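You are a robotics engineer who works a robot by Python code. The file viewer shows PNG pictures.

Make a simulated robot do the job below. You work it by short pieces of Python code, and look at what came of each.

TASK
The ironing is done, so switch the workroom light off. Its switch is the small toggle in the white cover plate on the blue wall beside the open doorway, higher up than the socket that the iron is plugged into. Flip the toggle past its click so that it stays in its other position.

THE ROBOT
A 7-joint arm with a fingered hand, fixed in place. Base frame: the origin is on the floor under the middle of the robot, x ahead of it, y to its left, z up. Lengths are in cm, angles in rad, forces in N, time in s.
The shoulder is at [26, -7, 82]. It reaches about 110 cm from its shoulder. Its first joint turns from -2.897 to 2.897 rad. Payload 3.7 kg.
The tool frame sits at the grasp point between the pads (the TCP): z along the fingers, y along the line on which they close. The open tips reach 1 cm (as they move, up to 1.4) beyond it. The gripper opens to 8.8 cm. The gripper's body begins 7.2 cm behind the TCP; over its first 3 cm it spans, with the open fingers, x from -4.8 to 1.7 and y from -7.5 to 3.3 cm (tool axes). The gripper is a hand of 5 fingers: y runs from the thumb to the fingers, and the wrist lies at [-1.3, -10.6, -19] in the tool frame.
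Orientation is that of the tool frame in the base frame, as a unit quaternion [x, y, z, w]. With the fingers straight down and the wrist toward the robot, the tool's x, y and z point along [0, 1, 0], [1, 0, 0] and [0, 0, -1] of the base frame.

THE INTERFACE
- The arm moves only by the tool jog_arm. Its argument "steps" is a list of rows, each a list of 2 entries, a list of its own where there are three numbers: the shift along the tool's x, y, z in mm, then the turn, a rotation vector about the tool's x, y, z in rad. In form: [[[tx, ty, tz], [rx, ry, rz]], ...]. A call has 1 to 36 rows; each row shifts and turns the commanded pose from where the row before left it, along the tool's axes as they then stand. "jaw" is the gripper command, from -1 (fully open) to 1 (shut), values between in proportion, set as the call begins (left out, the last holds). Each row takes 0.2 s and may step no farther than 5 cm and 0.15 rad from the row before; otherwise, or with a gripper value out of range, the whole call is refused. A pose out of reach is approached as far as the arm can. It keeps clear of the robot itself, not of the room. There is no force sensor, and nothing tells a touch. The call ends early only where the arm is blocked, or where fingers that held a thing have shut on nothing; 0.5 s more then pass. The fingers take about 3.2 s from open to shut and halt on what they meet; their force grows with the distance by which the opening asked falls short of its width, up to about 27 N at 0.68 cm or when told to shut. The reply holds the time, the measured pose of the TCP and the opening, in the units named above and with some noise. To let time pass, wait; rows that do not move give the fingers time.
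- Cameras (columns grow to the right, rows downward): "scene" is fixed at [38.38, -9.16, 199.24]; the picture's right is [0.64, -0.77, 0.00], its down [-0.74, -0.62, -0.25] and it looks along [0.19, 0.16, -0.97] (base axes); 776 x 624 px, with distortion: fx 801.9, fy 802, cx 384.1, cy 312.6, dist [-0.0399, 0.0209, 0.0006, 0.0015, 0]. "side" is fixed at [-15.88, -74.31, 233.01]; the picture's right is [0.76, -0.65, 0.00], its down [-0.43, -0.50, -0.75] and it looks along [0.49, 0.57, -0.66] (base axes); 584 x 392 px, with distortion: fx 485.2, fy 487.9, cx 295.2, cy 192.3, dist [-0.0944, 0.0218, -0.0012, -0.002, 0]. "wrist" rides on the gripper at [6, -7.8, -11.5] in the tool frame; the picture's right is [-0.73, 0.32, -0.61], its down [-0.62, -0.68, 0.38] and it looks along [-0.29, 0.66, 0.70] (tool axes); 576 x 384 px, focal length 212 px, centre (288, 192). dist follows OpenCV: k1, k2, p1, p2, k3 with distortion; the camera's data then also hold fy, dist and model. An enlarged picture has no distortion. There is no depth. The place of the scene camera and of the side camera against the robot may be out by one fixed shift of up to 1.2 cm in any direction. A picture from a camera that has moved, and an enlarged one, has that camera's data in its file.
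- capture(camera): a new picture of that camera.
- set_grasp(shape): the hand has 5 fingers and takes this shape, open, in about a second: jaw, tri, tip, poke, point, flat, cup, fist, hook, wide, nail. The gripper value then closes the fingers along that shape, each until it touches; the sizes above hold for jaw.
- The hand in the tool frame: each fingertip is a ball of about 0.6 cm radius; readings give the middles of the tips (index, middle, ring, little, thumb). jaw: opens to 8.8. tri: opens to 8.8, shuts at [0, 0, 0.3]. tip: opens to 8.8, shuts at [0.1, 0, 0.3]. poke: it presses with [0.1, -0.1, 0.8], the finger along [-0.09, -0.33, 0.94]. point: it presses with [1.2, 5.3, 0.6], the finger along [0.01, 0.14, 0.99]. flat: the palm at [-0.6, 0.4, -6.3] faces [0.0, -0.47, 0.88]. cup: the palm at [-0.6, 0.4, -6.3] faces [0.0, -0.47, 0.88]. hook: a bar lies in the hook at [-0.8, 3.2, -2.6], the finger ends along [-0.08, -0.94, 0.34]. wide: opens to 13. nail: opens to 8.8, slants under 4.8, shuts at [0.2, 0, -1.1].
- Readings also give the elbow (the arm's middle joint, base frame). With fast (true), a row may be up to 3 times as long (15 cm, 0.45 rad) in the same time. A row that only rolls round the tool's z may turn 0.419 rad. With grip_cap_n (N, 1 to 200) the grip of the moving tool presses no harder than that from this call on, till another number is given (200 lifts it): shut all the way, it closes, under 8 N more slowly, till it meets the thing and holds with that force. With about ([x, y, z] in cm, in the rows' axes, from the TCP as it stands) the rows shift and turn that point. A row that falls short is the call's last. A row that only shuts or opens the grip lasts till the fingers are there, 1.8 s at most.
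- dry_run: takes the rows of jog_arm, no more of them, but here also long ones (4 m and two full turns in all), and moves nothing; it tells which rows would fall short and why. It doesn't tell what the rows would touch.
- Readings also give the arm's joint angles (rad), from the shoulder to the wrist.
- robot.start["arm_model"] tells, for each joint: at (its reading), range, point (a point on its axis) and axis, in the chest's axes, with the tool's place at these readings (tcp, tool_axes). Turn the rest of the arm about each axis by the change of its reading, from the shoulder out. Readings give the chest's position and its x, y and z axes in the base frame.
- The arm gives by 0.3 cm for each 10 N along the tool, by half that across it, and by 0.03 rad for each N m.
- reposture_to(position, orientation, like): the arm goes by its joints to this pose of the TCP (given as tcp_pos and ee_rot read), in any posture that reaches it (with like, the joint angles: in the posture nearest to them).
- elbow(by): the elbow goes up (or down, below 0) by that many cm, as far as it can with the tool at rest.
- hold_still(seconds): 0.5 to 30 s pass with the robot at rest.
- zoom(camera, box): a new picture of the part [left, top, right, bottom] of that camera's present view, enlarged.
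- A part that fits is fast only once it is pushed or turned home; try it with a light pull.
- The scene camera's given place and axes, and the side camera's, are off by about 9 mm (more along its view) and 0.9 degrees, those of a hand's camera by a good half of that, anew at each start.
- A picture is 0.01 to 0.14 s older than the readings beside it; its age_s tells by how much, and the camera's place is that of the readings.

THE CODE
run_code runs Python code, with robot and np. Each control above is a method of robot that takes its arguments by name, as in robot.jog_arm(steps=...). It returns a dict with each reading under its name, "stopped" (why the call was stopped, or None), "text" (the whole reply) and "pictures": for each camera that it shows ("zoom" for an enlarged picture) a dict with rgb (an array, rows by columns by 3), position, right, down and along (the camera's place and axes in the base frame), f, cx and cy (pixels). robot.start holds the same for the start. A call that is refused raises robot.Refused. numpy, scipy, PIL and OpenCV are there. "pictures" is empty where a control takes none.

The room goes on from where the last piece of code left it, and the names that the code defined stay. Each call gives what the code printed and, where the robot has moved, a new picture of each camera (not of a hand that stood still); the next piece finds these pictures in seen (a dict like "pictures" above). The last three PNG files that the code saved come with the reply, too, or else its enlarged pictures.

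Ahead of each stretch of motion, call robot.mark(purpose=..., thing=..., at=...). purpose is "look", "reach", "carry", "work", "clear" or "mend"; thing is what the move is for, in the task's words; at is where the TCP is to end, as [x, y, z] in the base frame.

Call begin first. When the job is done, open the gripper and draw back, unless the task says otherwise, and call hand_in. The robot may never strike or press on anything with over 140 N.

Request:
begin()

```text
The code runs in /workdir/runs/start0.
t: 0.0
tcp_pos: [50.71, 18.42, 134.62]
ee_rot: [0.707, 0.707, 0.0, 0.0]
width: 8.77
shape: jaw
fingertips: [[0.51, 4.93, 0.19], [-0.92, 5.0, 0.29], [-2.31, 4.98, 0.02], [-3.67, 4.82, -1.59], [-0.02, -5.02, 0.1]]
joint angles: [0.148, -0.326, 0.67, 1.227, -0.122, 1.611, 0.513]
elbow: [14.77, -2.96, 127.11]
chest position: [26.03, -0.13, 81.9]
chest axes: [[1.0, 0.0, -0.0007], [0.0, 1.0, 0.0], [0.0007, 0.0, 1.0]]
at 0 s; pictures: scene, wrist, side
```

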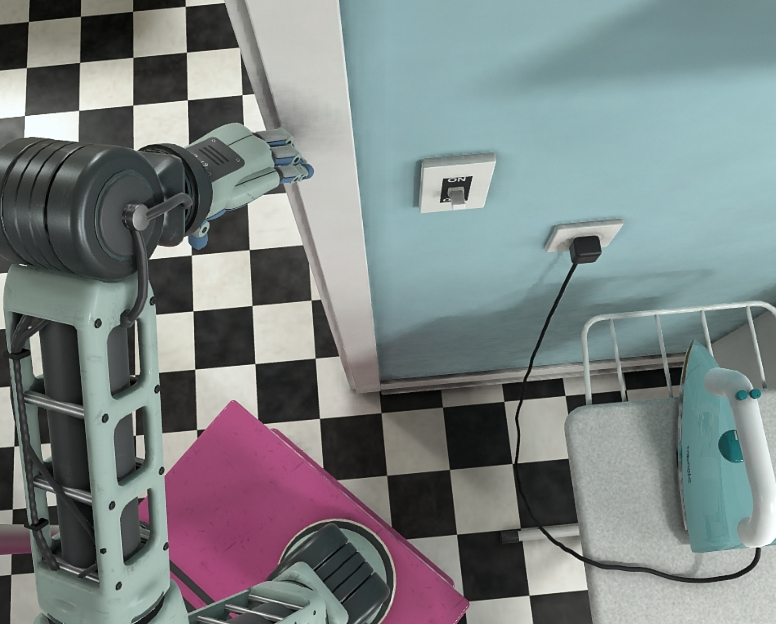

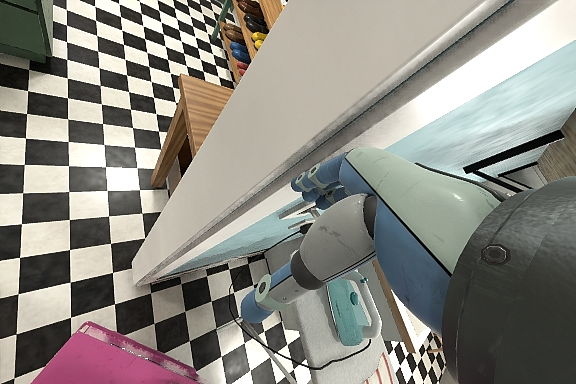

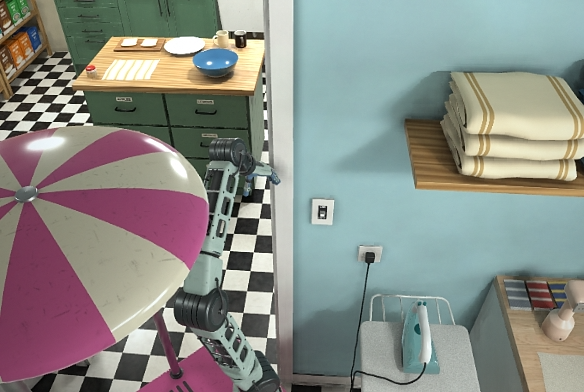

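```python
import json
print({k:(v if k not in('pictures',) else None) for k,v in robot.start.items()})
z1=robot.zoom(camera="scene", box=[405,135,509,229])
z2=robot.zoom(camera="side", box=[290,185,356,240])
for z in (z1,z2):
    p=z['pictures']['zoom']; print({k:(v if k!='rgb' else v.shape) for k,v in p.items()})
from PIL import Image
Image.fromarray(z1['pictures']['zoom']['rgb']).save('z1.png');Image.fromarray(z2['pictures']['zoom']['rgb']).save('z2.png')
```

```text
{'stopped': None, 'text': 't: 0.0\ntcp_pos: [50.71, 18.42, 134.62]\nee_rot: [0.707, 0.707, 0.0, 0.0]\nwidth: 8.77\nshape: jaw\nfingertips: [[0.51, 4.93, 0.19], [-0.92, 5.0, 0.29], [-2.31, 4.98, 0.02], [-3.67, 4.82, -1.59], [-0.02, -5.02, 0.1]]\njoint angles: [0.148, -0.326, 0.67, 1.227, -0.122, 1.611, 0.513]\nelbow: [14.77, -2.96, 127.11]\nchest position: [26.03, -0.13, 81.9]\nchest axes: [[1.0, 0.0, -0.0007], [0.0, 1.0, 0.0], [0.0007, 0.0, 1.0]]', 't': 0.0, 'tcp_pos': [50.71, 18.42, 134.62], 'ee_rot': [0.707, 0.707, 0.0, 0.0], 'width': 8.77, 'shape': 'jaw', 'fingertips': [[0.51, 4.93, 0.19], [-0.92, 5.0, 0.29], [-2.31, 4.98, 0.02], [-3.67, 4.82, -1.59], [-0.02, -5.02, 0.1]], 'joint angles': [0.148, -0.326, 0.67, 1.227, -0.122, 1.611, 0.513], 'elbow': [14.77, -2.96, 127.11], 'chest position': [26.03, -0.13, 81.9], 'chest axes': [[1.0, 0.0, -0.0007], [0.0, 1.0, 0.0], [0.0007, 0.0, 1.0]], 'pictures': None, 'arm_model': {'at': [0.14818, -0.32568, 0.67038, 1.22627, -0.12287, 1.61129, 0.51365], 'range': [[-2.86234, 2.86234], [-1.46608, 2.05949], [-2.56563, 2.56563], [0.03491, 2.56563], [-2.86234, 2.86234], [-2.00713, 2.00713], [-3.00197, 3.00197]], 'point': [[-0.04, -7.0, -15.95], [-0.06, -7.0, 0.05], [-4.49, -6.34, 13.31], [-11.39, -2.69, 45.28], [-4.94, 3.29, 56.02], [13.91, 17.1, 71.67], [18.13, 17.1, 66.09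]], 'axis': [[0.0007, 0.0, -1.0], [0.1476, 0.989, 0.0001], [-0.3171, 0.0472, 0.9472], [-0.4664, 0.8619, -0.1991], [0.6701, 0.4912, 0.5565], [-0.3922, 0.8708, -0.2964], [0.6025, -0.0003, -0.7981]], 'slides': [False, False, False, False, False, False, False], 'tcp': [24.52, 18.35, 52.7], 'tool_axes': [[0.0, 1.0, -0.0004], [1.0, 0.0, 0.0009], [0.0009, -0.0004, -1.0]]}}
{'position': array([ 38.38,  -9.16, 199.24]), 'right': array([ 0.6439, -0.7651,  0.    ]), 'down': array([-0.7403, -0.623 , -0.2526]), 'along': array([ 0.1932,  0.1626, -0.9676]), 'f': 5337.0, 'cx': -98.1, 'cy': 1184.9, 'age_s': 0.115, 'rgb': (628, 776, 3)}
{'position': array([-15.88, -74.31, 233.01]), 'right': array([ 0.7573, -0.653 ,  0.    ]), 'down': array([-0.434 , -0.5033, -0.7472]), 'along': array([ 0.4879,  0.5658, -0.6646]), 'f': 3462.1, 'cx': 92.8, 'cy': 51.6, 'age_s': 0.109, 'rgb': (391, 584, 3)}
at 0 s; pictures: z1.png, z2.png
```

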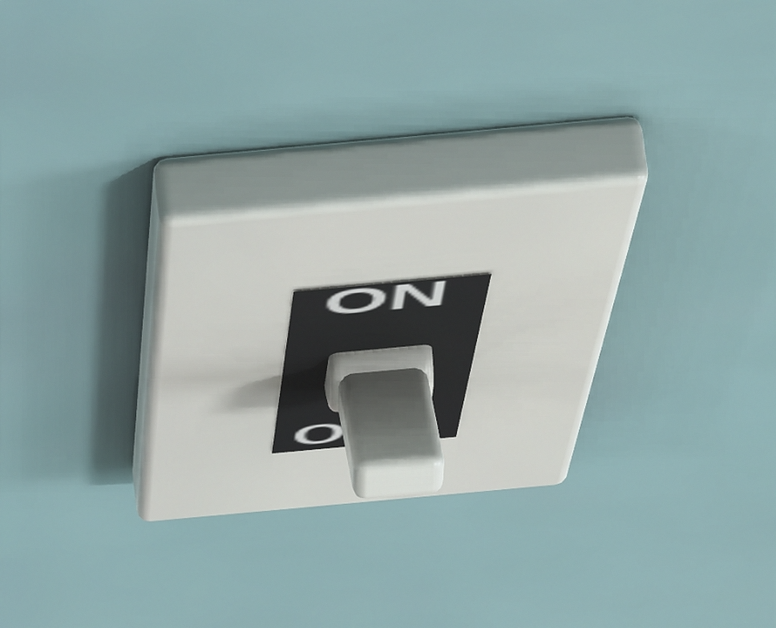

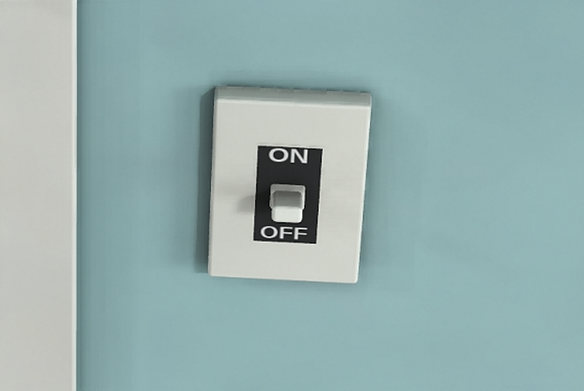

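```python
P1=z1['pictures']['zoom'];P2=z2['pictures']['zoom']
def ray(p,u,v):
    d=np.array(p['right'])*(u-p['cx'])/p['f']+np.array(p['down'])*(v-p['cy'])/p.get('fy',p['f'])+np.array(p['along'])
    return np.array(p['position'],float),d/np.linalg.norm(d)
def tri(rs):
    A=np.zeros((3,3));b=np.zeros(3)
    for o,d in rs:
        M=np.eye(3)-np.outer(d,d);A+=M;b+=M@o
    x=np.linalg.solve(A,b)
    return x,[np.linalg.norm(np.cross(x-o,d)) for o,d in rs]
pts={'TL':((163,222),(216,100)),'TR':((646,176),(371,107)),'BR':((565,483),(357,283)),'BL':((141,520),(209,276)),
'lTL':((294,290),(258,146)),'lTR':((491,273),(323,149)),'lBR':((456,437),(317,244)),'lBL':((272,453),(254,241)),
'wTL':((158,159),(217,86)),'wTR':((639,117),(371,93)),
'tTL':((355,463),(272,207)),'tTR':((443,458),(303,208)),'tBL':((358,498),(272,221)),'tBR':((441,493),(302,222))}
X={}
for k,(a,b) in pts.items():
    X[k],e=tri([ray(P1,*a),ray(P2,*b)]);print(k,X[k].round(2),np.round(e,2))
for cam,box in (("scene",[170,100,330,260]),("side",[225,140,305,210])):
    z=robot.zoom(camera=cam,box=box); globals()['h_'+cam]=z['pictures']['zoom']
    Image.fromarray(z['pictures']['zoom']['rgb']).save('h_'+cam+'.png')
z=robot.zoom(camera="wrist",box=[230,140,380,260]);h_wrist=z['pictures']['zoom'];Image.fromarray(h_wrist['rgb']).save('h_w.png')
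print({k:(v if k!='rgb' else v.shape) for k,v in h_wrist.items()})
```

```text
TL [ 65.98  10.33 125.75] [1.08 1.08]
TR [ 70.89   5.15 126.16] [1.15 1.15]
BR [ 70.66   4.9  115.01] [1.23 1.23]
BL [ 65.8   10.09 114.55] [1.17 1.17]
lTL [ 67.31   8.73 123.23] [1.14 1.14]
lTR [ 69.36   6.53 123.42] [1.16 1.16]
lBR [ 69.25   6.39 117.39] [1.18 1.18]
lBL [ 67.2    8.58 117.19] [1.16 1.16]
wTL [ 66.73  11.05 125.69] [1.1 1.1]
wTR [ 71.55   5.82 126.19] [1.16 1.16]
tTL [ 66.31   6.58 121.52] [1.17 1.17]
tTR [ 67.22   5.52 121.67] [1.14 1.14]
tBL [ 66.08   6.28 120.98] [1.18 1.18]
tBR [ 66.97   5.29 121.1 ] [1.14 1.14]
{'position': array([ 42.82,  24.4 , 146.02]), 'right': array([ 0.3237, -0.7268,  0.6058]), 'down': array([-0.6822, -0.6229, -0.3828]), 'along': array([ 0.6556, -0.2894, -0.6974]), 'f': 678.0, 'cx': 233.6, 'cy': 166.4, 'age_s': 0.036, 'rgb': (384, 576, 3)}
at 0 s; pictures: h_scene.png, h_side.png, h_w.png
```

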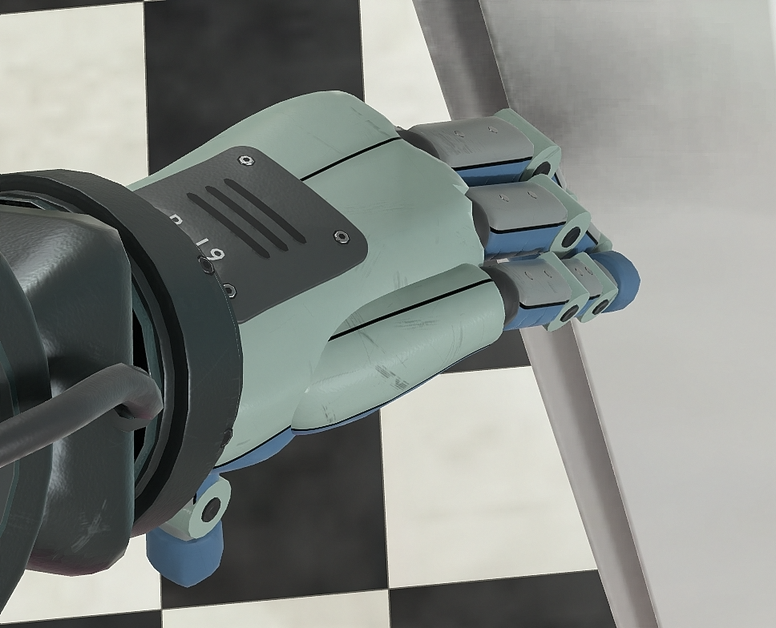

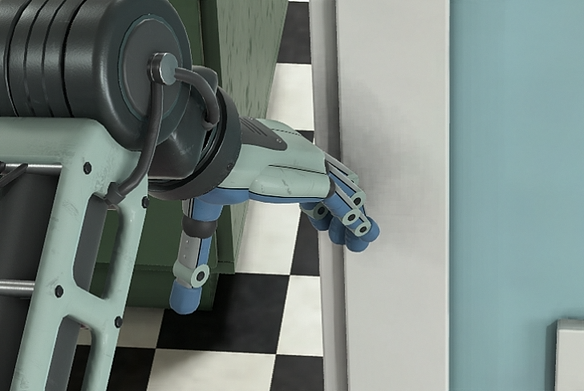

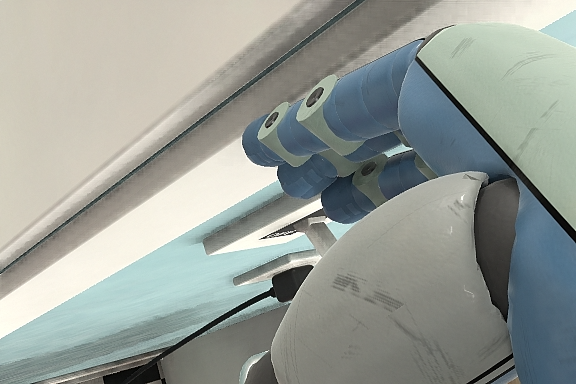

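```python
from scipy.spatial.transform import Rotation as Rot
import cv2
def proj(p,x):
    d=np.array(x,float)-np.array(p['position'])
    a,b,c=d@p['right'],d@p['down'],d@p['along']
    a/=c;b/=c
    if p.get('dist') is not None:
        k1,k2,p1,p2,k3=p['dist'];r=a*a+b*b;s=1+k1*r+k2*r*r+k3*r**3
        a,b=a*s+2*p1*a*b+p2*(r+2*a*a),b*s+p1*(r+2*b*b)+2*p2*a*b
    return np.array([p['cx']+p['f']*a,p['cy']+p.get('fy',p['f'])*b])
def tips(r):
    return np.array(r['tcp_pos'])+Rot.from_quat(r['ee_rot']).apply(r['fingertips'])
T0=tips(robot.start);print(T0)
def draw(p,pts,name,rad=0.6,sc=1):
    im=cv2.resize(p['rgb'],None,fx=sc,fy=sc,interpolation=cv2.INTER_CUBIC).copy()
    for x in pts:
        uv=proj(p,x)*sc;dd=(np.array(x)-p['position'])@p['along']
        cv2.circle(im,tuple(int(round(t)) for t in uv),max(1,int(sc*rad*p['f']/dd)),(255,0,0),1)
        print(name,(uv/sc).round(1))
    Image.fromarray(im).save(name)
draw(h_scene,T0,'a.png');draw(h_side,T0,'b.png',sc=2);draw(h_wrist,list(T0)+[X[k] for k in('TL','BL','BR','tTL')],'c.png',sc=2)
```

```text
[[ 55.64  18.93 134.43]
 [ 55.71  17.5  134.33]
 [ 55.69  16.11 134.6 ]
 [ 55.53  14.75 136.21]
 [ 45.69  18.4  134.52]]
a.png [454.3 218.3]
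a.png [504.  255.6]
a.png [548.  287.8]
a.png [581.3 298.9]
a.png [166.7 549.3]
b.png [342.1 215.7]
b.png [359.1 229. ]
b.png [374.5 237.7]
b.png [387.4 228.8]
b.png [205.6 296.2]
c.png [275.  132.6]
c.png [310.4 165.6]
c.png [351.6 193.6]
c.png [429.3 207.7]
c.png [135.9 526.5]
c.png [344.2 181.1]
c.png [213.3 253.4]
c.png [299.1 241.2]
c.png [336.6 246.7]
at 0 s; pictures: a.png, b.png, c.png
```

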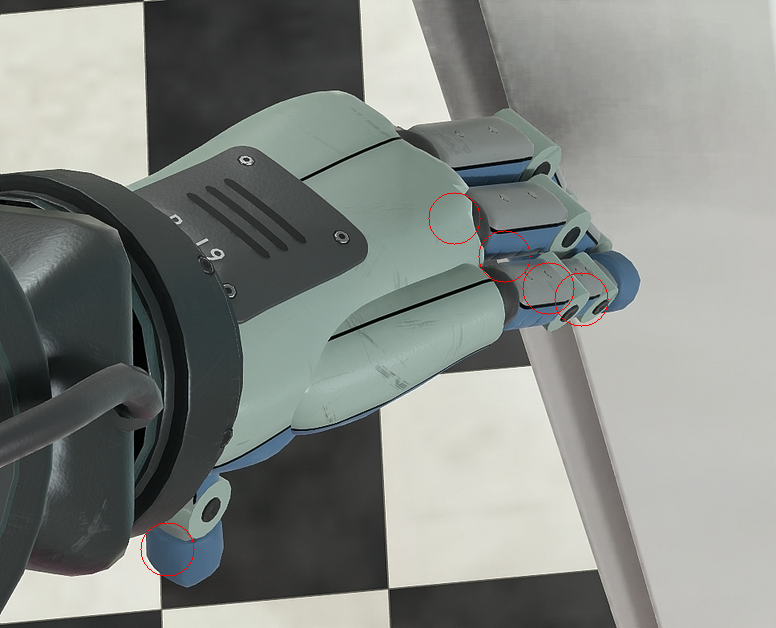

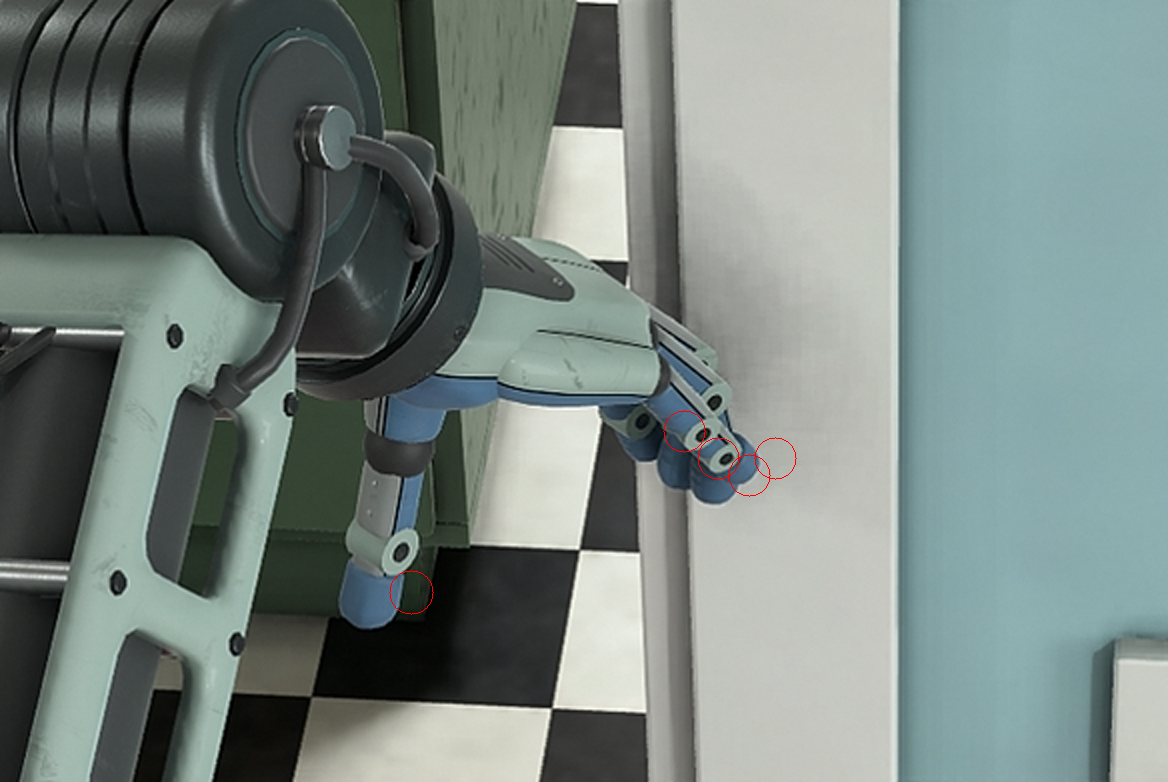

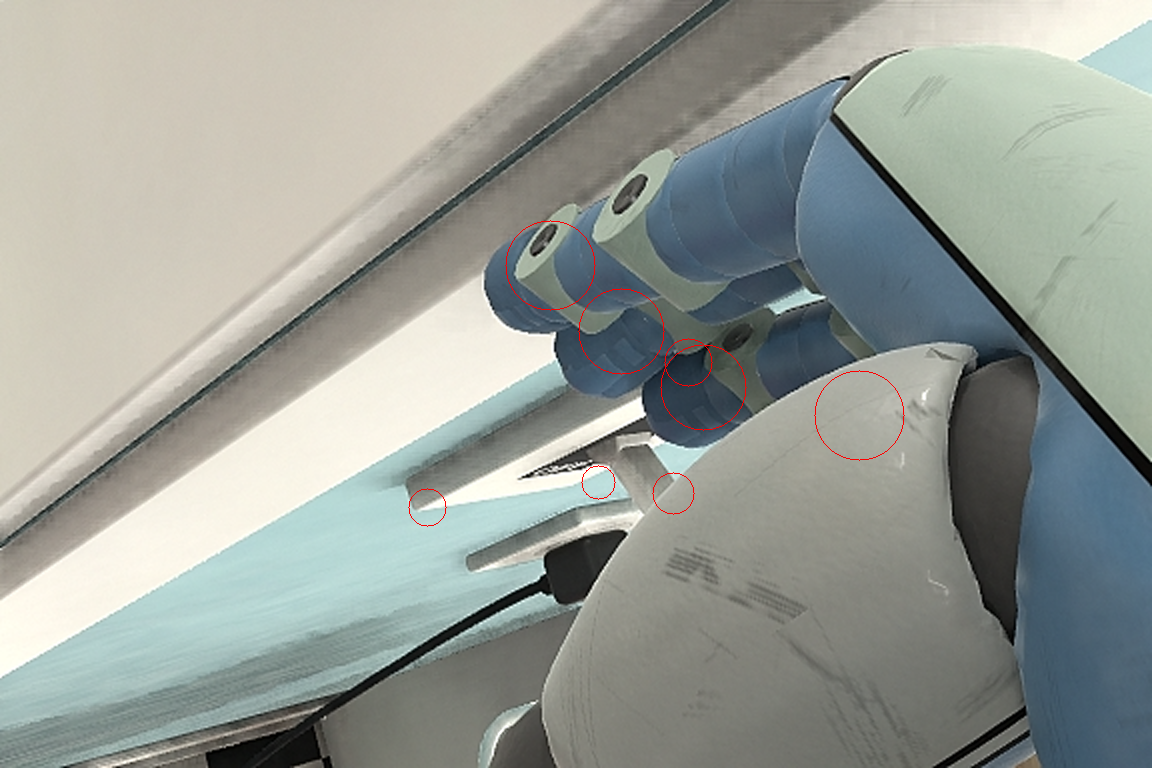

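```python
from scipy.optimize import least_squares
R0=Rot.from_quat(robot.start['ee_rot']).as_matrix()
def corr(p,c,Rt=None):
    q=dict(p); t=np.array(c[:3]); w=np.array(c[3:])
    if Rt is not None: t=Rt@t; w=Rt@w
    R=Rot.from_rotvec(w)
    q['position']=np.array(p['position'])+t
    for k in('right','down','along'): q[k]=R.apply(np.array(p[k]))
    return q
# known-point observations: (cam, pic, Rtool, point, uv, sigma_cm)
known=[('scene',h_scene,None,T0[4],(185,550),.12),('scene',h_scene,None,T0[3],(611,280),.12),
('side',h_side,None,T0[4],(184.5,299),.15),('side',h_side,None,T0[3],(367,230),.15),('side',h_side,None,T0[2],(356.5,240),.15),('side',h_side,None,T0[1],(340,232),.15),('side',h_side,None,T0[0],(323,219),.15),
('wrist',h_wrist,R0,T0[0],(267,143),.1),('wrist',h_wrist,R0,T0[1],(303,173),.1),('wrist',h_wrist,R0,T0[2],(347,198),.1)]
obs=[]
for k,(a,b) in pts.items():
    obs+= [('scene',P1,None,k,a,.06),('side',P2,None,k,b,.08)]
obs+=[('wrist',h_wrist,R0,'BL',(207,255),.12),('wrist',h_wrist,R0,'lBL',(259,239.5),.12)]
def model(m):
    c=m[:3];yaw,w,h,lw,lh,th,tw,n1,z1_,n2,z2_=m[3:]
    a=np.array([np.cos(yaw),np.sin(yaw),0]);u=np.array([np.sin(yaw),-np.cos(yaw),0]);z=np.array([0,0,1.])
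    f=lambda U,N,Z:c+U*u-N*a+Z*z
    return {'TL':f(-w,0,h),'TR':f(w,0,h),'BR':f(w,0,-h),'BL':f(-w,0,-h),'lTL':f(-lw,0,lh),'lTR':f(lw,0,lh),'lBR':f(lw,0,-lh),'lBL':f(-lw,0,-lh),
    'wTL':f(-w,-th,h),'wTR':f(w,-th,h),'tTL':f(-tw,n1,z1_),'tTR':f(tw,n1,z1_),'tBL':f(-tw,n2,z2_),'tBR':f(tw,n2,z2_)}
ci={'scene':0,'side':6,'wrist':12}
def res(v):
    r=[];M=model(v[18:])
    for cam,p,Rt,x,uv,s in known+obs:
        if isinstance(x,str): x=M[x]
        q=corr(p,v[ci[cam]:ci[cam]+6],Rt);dd=(x-q['position'])@q['along']
        r+=list((proj(q,x)-uv)*dd/q['f']/s)
    sg=np.array([1,1,1,.011,.011,.011]*2+[.35,.35,.35,.006,.006,.006])
    return np.r_[r,v[:18]/sg]
v0=np.r_[np.zeros(18),68.3,7.6,120.3,0.756,3.55,5.6,1.5,3,1,.7,2.2,1.3,2.6,.7]
S=least_squares(res,v0);V=S.x;sd=np.sqrt(np.diag(np.linalg.inv(S.jac.T@S.jac)))
np.set_printoptions(precision=3,suppress=True,linewidth=150)
print(V[:18].reshape(3,6));print(V[18:]);print(sd[18:]);print(S.fun.round(1))
z=robot.zoom(camera="scene",box=[200,0,700,420]);D1=z['pictures']['zoom'];Image.fromarray(D1['rgb']).save('d1.png')
z=robot.zoom(camera="wrist",box=[100,100,370,320]);D2=z['pictures']['zoom'];Image.fromarray(D2['rgb']).resize((1152,768)).save('d2.png')
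```

```text
[[-0.034  0.1   -1.841  0.014  0.005 -0.006]
 [ 0.243 -0.087  0.079 -0.002 -0.003 -0.004]
 [-0.008  0.157 -0.184 -0.001  0.001 -0.   ]]
[ 68.46    7.69  120.005   0.785   3.547   5.755   1.497   3.115   1.034   0.675   2.158   1.243   2.508   0.685]
[0.151 0.12  0.203 0.008 0.028 0.06  0.025 0.049 0.053 0.024 0.096 0.152 0.096 0.153]
[ 0.5 -1.  -0.3  0.6  0.4 -0.   0.3  0.6 -0.6  0.2 -0.2 -0.1 -0.2 -0.2  0.4 -0.8  0.3 -0.  -0.5  0.8  0.3  0.7 -0.   0.2  0.5  1.3 -0.2  0.7 -0.2
  0.4 -0.1  1.  -0.1  0.7  0.2  0.5 -0.1 -0.4  0.3 -0.8  0.1 -0.6  0.  -0.6 -0.1 -1.1 -0.1 -0.4 -0.1 -0.9 -0.1 -0.6 -0.3  0.3 -0.1 -0.4 -0.  -0.
 -0.1  0.   0.1  0.3  0.7 -0.1  0.1 -0.4 -0.4  0.2 -0.6  0.4  0.3 -0.2  0.5 -0.4 -0.2  0.1  0.1  0.4 -0.2 -0.5 -0.   0.1 -1.8  1.2  0.5 -0.5  0.2
 -0.1  0.1 -0.2 -0.3 -0.4 -0.   0.4 -0.5 -0.2  0.1 -0.1]
at 0 s; pictures: d1.png, d2.png
```

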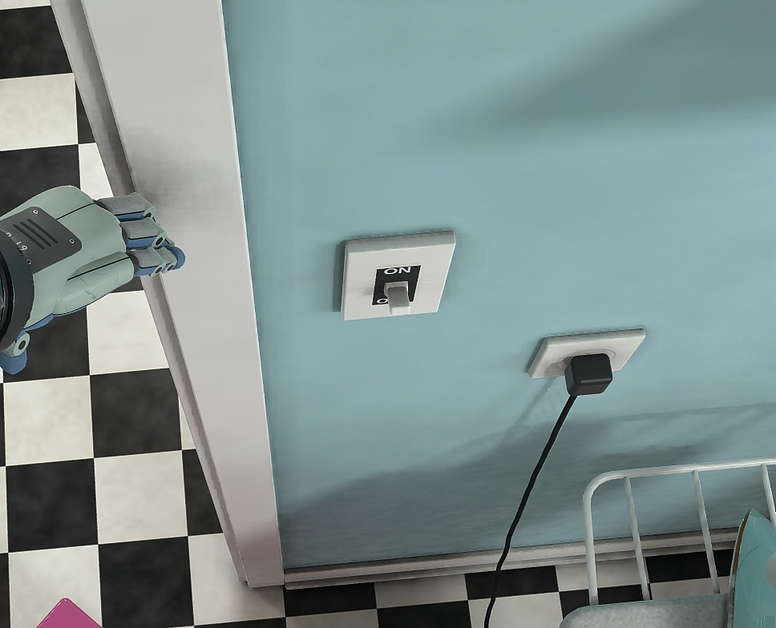

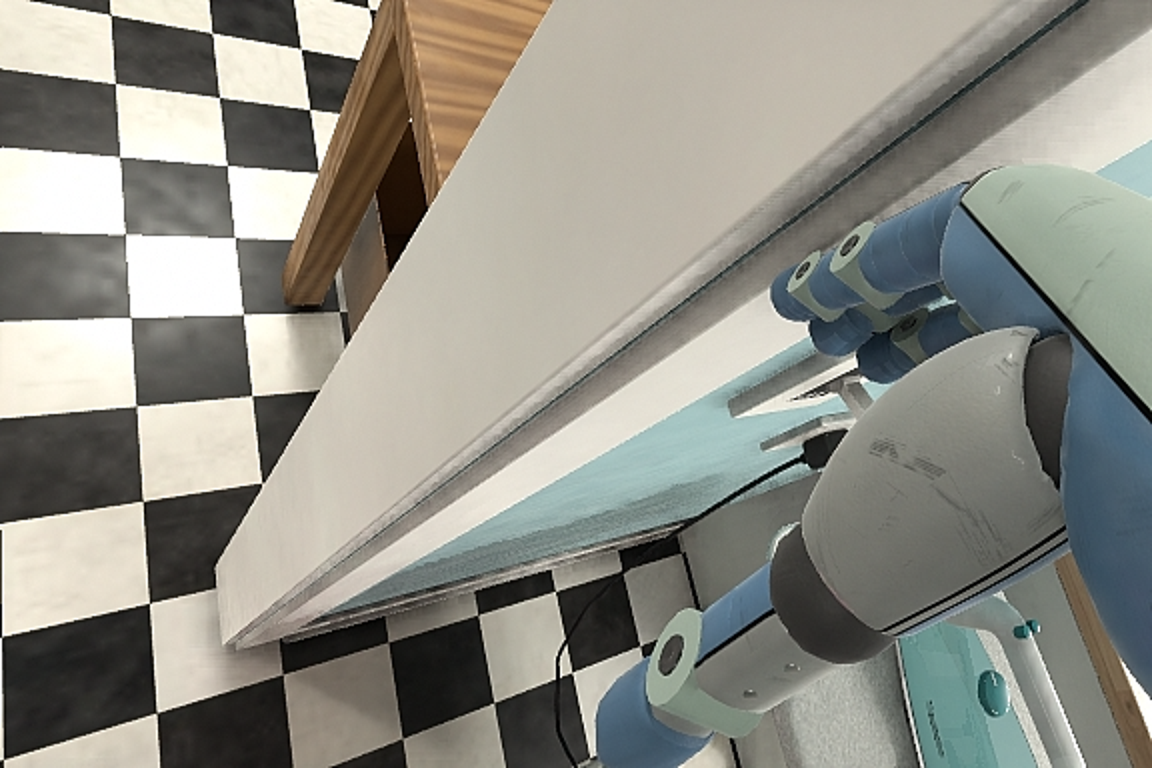

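```python
C=V[18:21].copy();yaw=V[21];A=np.array([np.cos(yaw),np.sin(yaw),0]);Nn=-A;U=np.array([np.sin(yaw),-np.cos(yaw),0]);Z=np.array([0,0,1.])
W=lambda u,n,z:C+u*U+n*Nn+z*Z
toW=lambda x:(np.array(x)-C)@np.c_[U,Nn,Z]
def vline(a,b):
    (o1,d1),(o2,d2)=a,b
    t=np.linalg.solve(np.c_[d1[:2],-d2[:2]],o2[:2]-o1[:2]);return toW(o1+t[0]*d1)
cs=corr(D1,V[:6]);cd=corr(h_side,V[6:12])
print('frame right',vline(ray(cs,221,0),ray(cd,447,100)),'left',vline(ray(cs,86,0),ray(cd,337,20)))
print('tips',toW(T0))
def orient(yw,tilt):
    f=np.array([np.cos(yw),np.sin(yw),0]);z=-np.cos(tilt)*Z+np.sin(tilt)*f;y=np.cos(tilt)*f+np.sin(tilt)*Z
    return np.c_[np.cross(y,z),y,z]
Rg=orient(np.radians(25),np.radians(50))
tipT=np.array([1.2,5.22,0.0])
def rows(p0,Ra,poses):
    out=[];p=np.array(p0,float);R=Ra
    for q,Rq in poses:
        out.append([(R.T@(q-p)*10).tolist(),Rot.from_matrix(R.T@Rq).as_rotvec().tolist()]);p,R=q,Rq
    return out
p0=np.array(robot.start['tcp_pos']);f0=p0+R0@tipT;f3=W(0,5.0,5.5)
f1=f0+Nn*7;f2=f3+Nn*2.5-U*4+Z*3
rv=Rot.from_matrix(R0.T@Rg).as_rotvec();print(np.linalg.norm(rv))
poses=[];n=14
jawpts=np.array(robot.start['fingertips']+[[0.8,4.3,-2.5],[-.8,4.5,-2.5],[6,-7.8,-11.5],[-1.3,-10.6,-19]])
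for i in range(1,n+1):
    t=i/n;s=t*t*(3-2*t)
    f=(1-s)**3*f0+3*s*(1-s)**2*f1+3*s*s*(1-s)*f2+s**3*f3
    R=R0@Rot.from_rotvec(rv*s).as_matrix();poses.append((f-R@tipT,R))
    w=toW(poses[-1][0]+jawpts@R.T);print(i,toW(f).round(1),w[:,1].round(1))
st=rows(p0,R0,poses)
print(poses[-1][0]);print(robot.dry_run(steps=st)['text'])
```

```text
frame right [-9.981  1.267 34.436] left [-16.382  -3.358  29.068]
tips [[-17.012   1.131  14.425]
 [-15.951   2.092  14.325]
 [-14.981   3.088  14.595]
 [-14.132   4.162  16.205]
 [-23.667   8.547  14.515]]
0.9693574965055374
1 [-17.3   0.7  14.6] [ 1.4  2.4  3.4  4.5  8.9  1.7  2.7  6.8 14. ]
2 [-17.2   1.5  14.6] [ 2.2  3.1  4.1  5.3  9.8  2.6  3.5  8.1 15.5]
3 [-16.8   2.6  14.4] [ 3.3  4.2  5.2  6.3 11.   3.8  4.7 10.  17.6]
4 [-15.9   3.8  14. ] [ 4.5  5.3  6.3  7.5 12.3  5.1  6.  12.2 20.1]
5 [-14.5   4.9  13.3] [ 5.5  6.3  7.2  8.5 13.4  6.4  7.2 14.4 22.6]
6 [-12.5   5.7  12.3] [ 6.3  7.   7.9  9.3 14.2  7.4  8.2 16.3 24.9]
7 [-10.1   6.3  11.2] [ 6.8  7.5  8.3  9.8 14.6  8.1  8.8 17.9 26.8]
8 [-7.7  6.5  9.9] [ 7.   7.6  8.4  9.9 14.6  8.5  9.2 19.  28.1]
9 [-5.3  6.4  8.7] [ 6.8  7.4  8.2  9.8 14.2  8.6  9.2 19.7 29. ]
10 [-3.3  6.2  7.6] [ 6.5  7.   7.8  9.4 13.6  8.4  9.  19.9 29.4]
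11 [-1.8  5.8  6.7] [ 6.1  6.5  7.3  8.9 12.9  8.1  8.6 19.9 29.4]
12 [-0.7  5.4  6. ] [ 5.7  6.1  6.8  8.5 12.2  7.8  8.3 19.7 29.3]
13 [-0.2  5.1  5.6] [ 5.4  5.8  6.5  8.2 11.7  7.6  8.  19.6 29.2]
14 [-0.   5.   5.5] [ 5.3  5.6  6.3  8.  11.5  7.5  7.9 19.5 29.1]
[ 62.388   1.652 121.506]
every row is in reach
fingertips at the last pose, as now bent (base frame): [[65.1, 3.4, 125.1], [65.8, 2.2, 125.2], [66.2, 0.8, 125.3], [65.5, -0.9, 126.2], [59.5, 0.2, 117.6]]
at 0 s; pictures: scene, wrist, side
```

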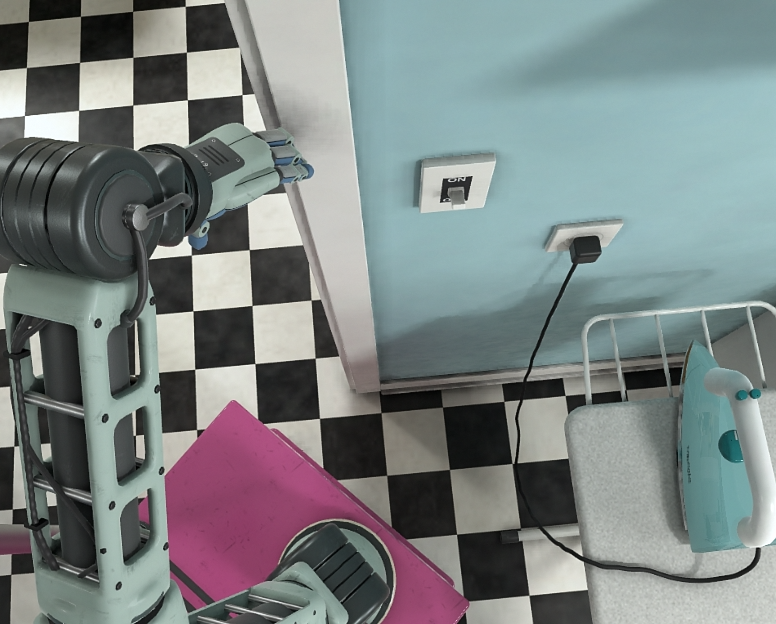

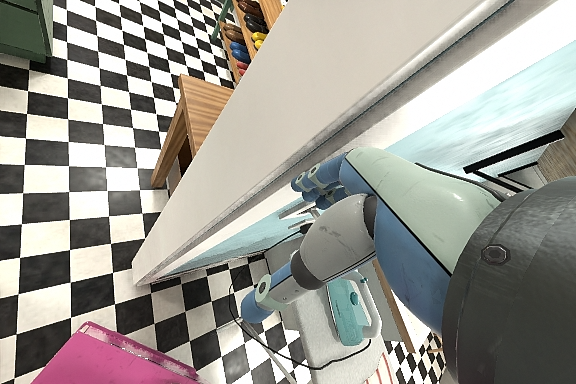

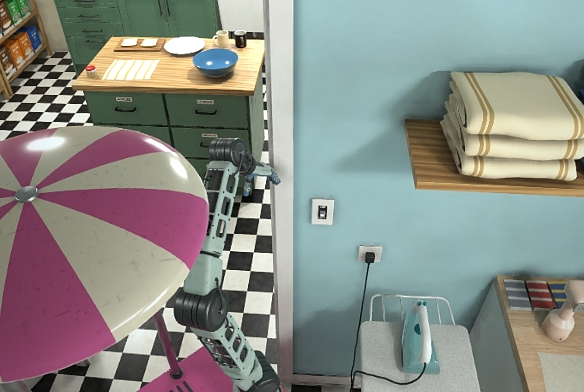

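```python
sp=robot.start['pictures']
def rayd(p,u,v):
    if p.get('dist') is not None:
        K=np.array([[p['f'],0,p['cx']],[0,p['fy'],p['cy']],[0,0,1]])
        u,v=cv2.undistortPoints(np.array([[[u,v]]],float),K,np.array(p['dist']),P=K)[0,0]
    return ray(p,u,v)
a=rayd(corr(sp['scene'],V[:6]),10,540);b=rayd(corr(sp['side'],V[6:12]),168,345)
pole=W(*vline(a,b));print('pole',pole)
o,d=rayd(corr(sp['side'],V[6:12]),26,194);t=(pole[:2]-o[:2])@d[:2]/(d[:2]@d[:2]);print('apex',o+t*d)
am=robot.start['arm_model'];ch=np.array(robot.start['chest position'])
def fk(q):
    R=np.eye(3);t=np.zeros(3);P=[];Ax=[]
    for i in range(7):
        p=R@np.array(am['point'][i])+t;ax=R@np.array(am['axis'][i]);P.append(p+ch);Ax.append(ax)
        Ri=Rot.from_rotvec(ax*(q[i]-am['at'][i])).as_matrix();R=Ri@R;t=Ri@(t-p)+p
    return R@np.array(am['tcp'])+t+ch,R@np.array(am['tool_axes']).T,np.array(P),np.array(Ax)
q=np.array(am['at'])
for pp,RR in poses:
    for _ in range(8):
        x,R,P,Ax=fk(q);J=np.r_[np.cross(Ax,x-P).T/30,Ax.T]
        q=q+np.linalg.pinv(J)@np.r_[(pp-x)/30,Rot.from_matrix(RR@R.T).as_rotvec()]
    print(q.round(2),P[3].round(0),P[5].round(0))
```

```text
pole [ 10.106  22.222 107.945]
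apex [ -9.226  23.488 162.88 ]
[ 0.14 -0.34  0.66  1.24 -0.12  1.59  0.51] [ 14.  -3. 127.] [ 40.  17. 153.]
[ 0.12 -0.38  0.6   1.29 -0.09  1.54  0.47] [ 12.  -3. 127.] [ 39.  16. 153.]
[ 0.08 -0.43  0.53  1.36 -0.06  1.46  0.43] [ 10.  -4. 126.] [ 37.  14. 152.]
[ 0.03 -0.49  0.44  1.46 -0.04  1.35  0.37] [  7.  -5. 125.] [ 36.  12. 150.]
[-0.02 -0.55  0.36  1.57 -0.02  1.21  0.31] [  5.  -6. 124.] [ 35.   9. 148.]
[-0.07 -0.61  0.27  1.69  0.    1.06  0.24] [  3.  -8. 123.] [ 35.   6. 145.]
[-0.13 -0.64  0.19  1.81  0.02  0.89  0.16] [  1. -10. 122.] [ 36.   3. 142.]
[-0.2  -0.67  0.1   1.91  0.04  0.72  0.08] [  1. -12. 121.] [ 37.  -0. 138.]
[-0.29 -0.68  0.01  2.01  0.06  0.55 -0.01] [  1. -14. 121.] [ 38.  -3. 135.]
[-0.38 -0.69 -0.08  2.08  0.07  0.4  -0.09] [  2. -17. 121.] [ 40.  -5. 132.]
[-0.48 -0.69 -0.17  2.14  0.07  0.27 -0.16] [  3. -20. 121.] [ 41.  -7. 129.]
[-0.57 -0.69 -0.24  2.18  0.07  0.17 -0.21] [  4. -22. 121.] [ 43.  -8. 127.]
[-0.63 -0.69 -0.29  2.21  0.06  0.1  -0.24] [  5. -24. 120.] [ 43.  -8. 126.]
[-0.66 -0.69 -0.3   2.21  0.05  0.08 -0.24] [  6. -24. 120.] [ 44.  -9. 126.]
at 0 s; pictures: none, as the robot has not moved
```

```python
Rg=orient(np.radians(25),np.radians(42));rv=Rot.from_matrix(R0.T@Rg).as_rotvec()
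f3=W(0,4.5,5.5);f1=f0+Nn*7;f2=f3+Nn*2.5-U*4+Z*3
poses=[];n=13
for i in range(1,n+1):
    t=i/n;s=t*t*(3-2*t)
    f=(1-s)**3*f0+3*s*(1-s)**2*f1+3*s*s*(1-s)*f2+s**3*f3
    R=R0@Rot.from_rotvec(rv*s).as_matrix();poses.append((f-R@tipT,R))
st=rows(p0,R0,poses)
robot.mark(purpose="reach",thing="light switch toggle",at=poses[-1][0].round(2).tolist())
r=robot.jog_arm(steps=st);print(r['text'],poses[-1][0])
if r['stopped'] is None:
    r=robot.set_grasp(shape="point");print(r['text'])
print(toW(tips(r)))
```

```text
t: 3.6
tcp_pos: [62.15, 1.7, 122.11]
ee_rot: [0.501, 0.788, 0.302, 0.193]
width: 8.77
shape: jaw
fingertips: [[0.51, 4.93, 0.19], [-0.92, 5.0, 0.29], [-2.31, 4.98, 0.02], [-3.67, 4.82, -1.59], [-0.02, -5.02, 0.1]]
joint angles: [-0.579, -0.656, -0.26, 2.121, 0.115, 0.293, -0.279]
elbow: [5.23, -21.78, 121.36]
joints allow a turn about the tool's z of: [1.222, -3.665]
chest position: [26.02, -0.18, 81.9]
chest axes: [[1.0, 0.0, -0.0006], [0.0, 1.0, 0.0006], [0.0006, -0.0006, 1.0]] [ 62.267   1.784 122.012]
t: 5.2
tcp_pos: [62.16, 1.69, 122.1]
ee_rot: [0.501, 0.788, 0.302, 0.193]
width: 0.02
shape: point
fingertips: [[1.27, 5.53, -0.11], [-0.83, -0.67, -4.3], [-2.01, -0.84, -4.81], [-3.21, -0.9, -4.99], [1.6, 2.96, -2.33]]
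joint angles: [-0.579, -0.656, -0.26, 2.121, 0.115, 0.291, -0.279]
elbow: [5.23, -21.78, 121.36]
chest position: [26.02, -0.18, 81.9]
chest axes: [[1.0, 0.0, -0.0006], [0.0, 1.0, 0.0006], [0.0006, -0.0006, 1.0]]
[[-0.032  4.468  5.875]
 [-0.577 12.152  4.844]
 [ 0.373 12.993  5.111]
 [ 1.446 13.557  5.206]
 [-1.497  7.549  5.805]]
at 5 s; pictures: scene, wrist, side
```

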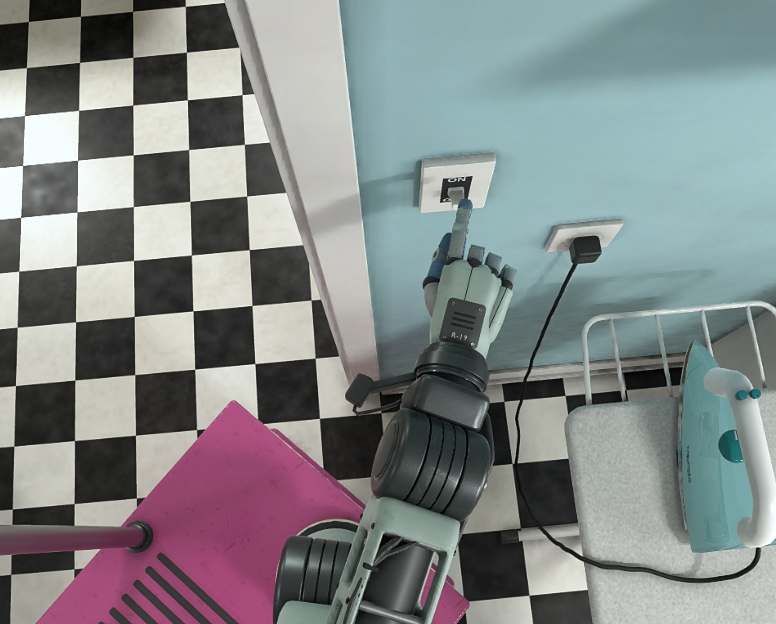

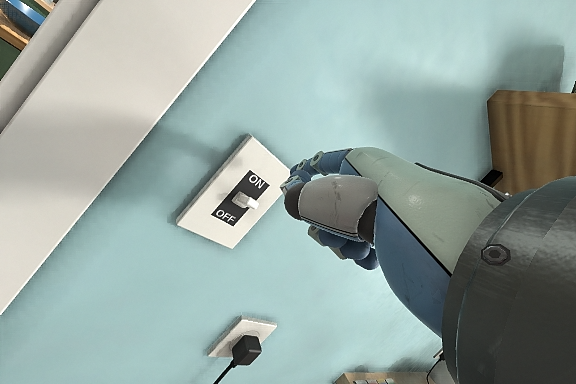

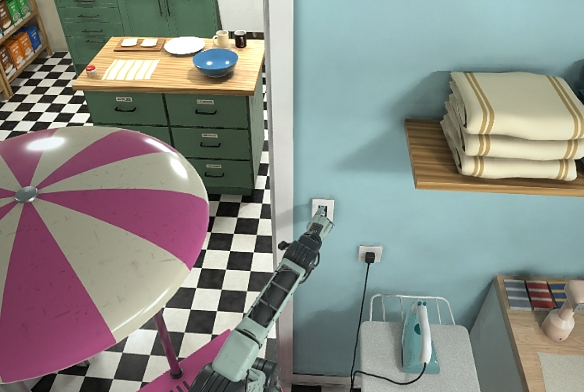

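```python
r1=r;R1=Rot.from_quat(r1['ee_rot']).as_matrix();T1=tips(r1)
s1=robot.zoom(camera="scene",box=[395,140,525,260])['pictures']['zoom']
d1=robot.zoom(camera="side",box=[290,185,356,240])['pictures']['zoom']
w1=robot.zoom(camera="wrist",box=[160,125,350,255])['pictures']['zoom']
M=model(V[18:])
def draw2(p,balls,dots,name,sc=1):
    im=cv2.resize(p['rgb'],None,fx=sc,fy=sc,interpolation=cv2.INTER_CUBIC).copy()
    for x in balls:
        uv=proj(p,x)*sc;dd=(np.array(x)-p['position'])@p['along']
        cv2.circle(im,tuple(int(round(t)) for t in uv),max(1,int(sc*.6*p['f']/dd)),(255,0,0),1);print(name,(uv/sc).round(1))
    for k,x in dots.items():
        uv=proj(p,x)*sc;cv2.circle(im,tuple(int(round(t)) for t in uv),2,(255,0,0),-1)
    Image.fromarray(im).save(name)
draw2(corr(s1,V[:6]),T1[[0,4]],M,'a.png',2);draw2(corr(d1,V[6:12]),T1[[0,4]],M,'b.png',2);draw2(corr(w1,V[12:18],R1),T1[[0,4]],M,'c.png',2)
print({k:(proj(corr(w1,V[12:18],R1),x)*2).round() for k,x in M.items()})
```

```text
a.png [413.2 353.7]
a.png [352.4 520.2]
b.png [289.8 169.4]
b.png [254.7 216.7]
c.png [408.3 146.9]
c.png [425.3 164.5]
{'TL': array([554.,  68.]), 'TR': array([824., 313.]), 'BR': array([434., 746.]), 'BL': array([ 94., 601.]), 'lTL': array([539., 267.]), 'lTR': array([660., 360.]), 'lBR': array([439., 607.]), 'lBL': array([303., 538.]), 'wTL': array([537.,  53.]), 'wTR': array([801., 292.]), 'tTL': array([535., 433.]), 'tTR': array([595., 472.]), 'tBL': array([518., 469.]), 'tBR': array([579., 508.])}
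at 5 s; pictures: a.png, b.png, c.png
```

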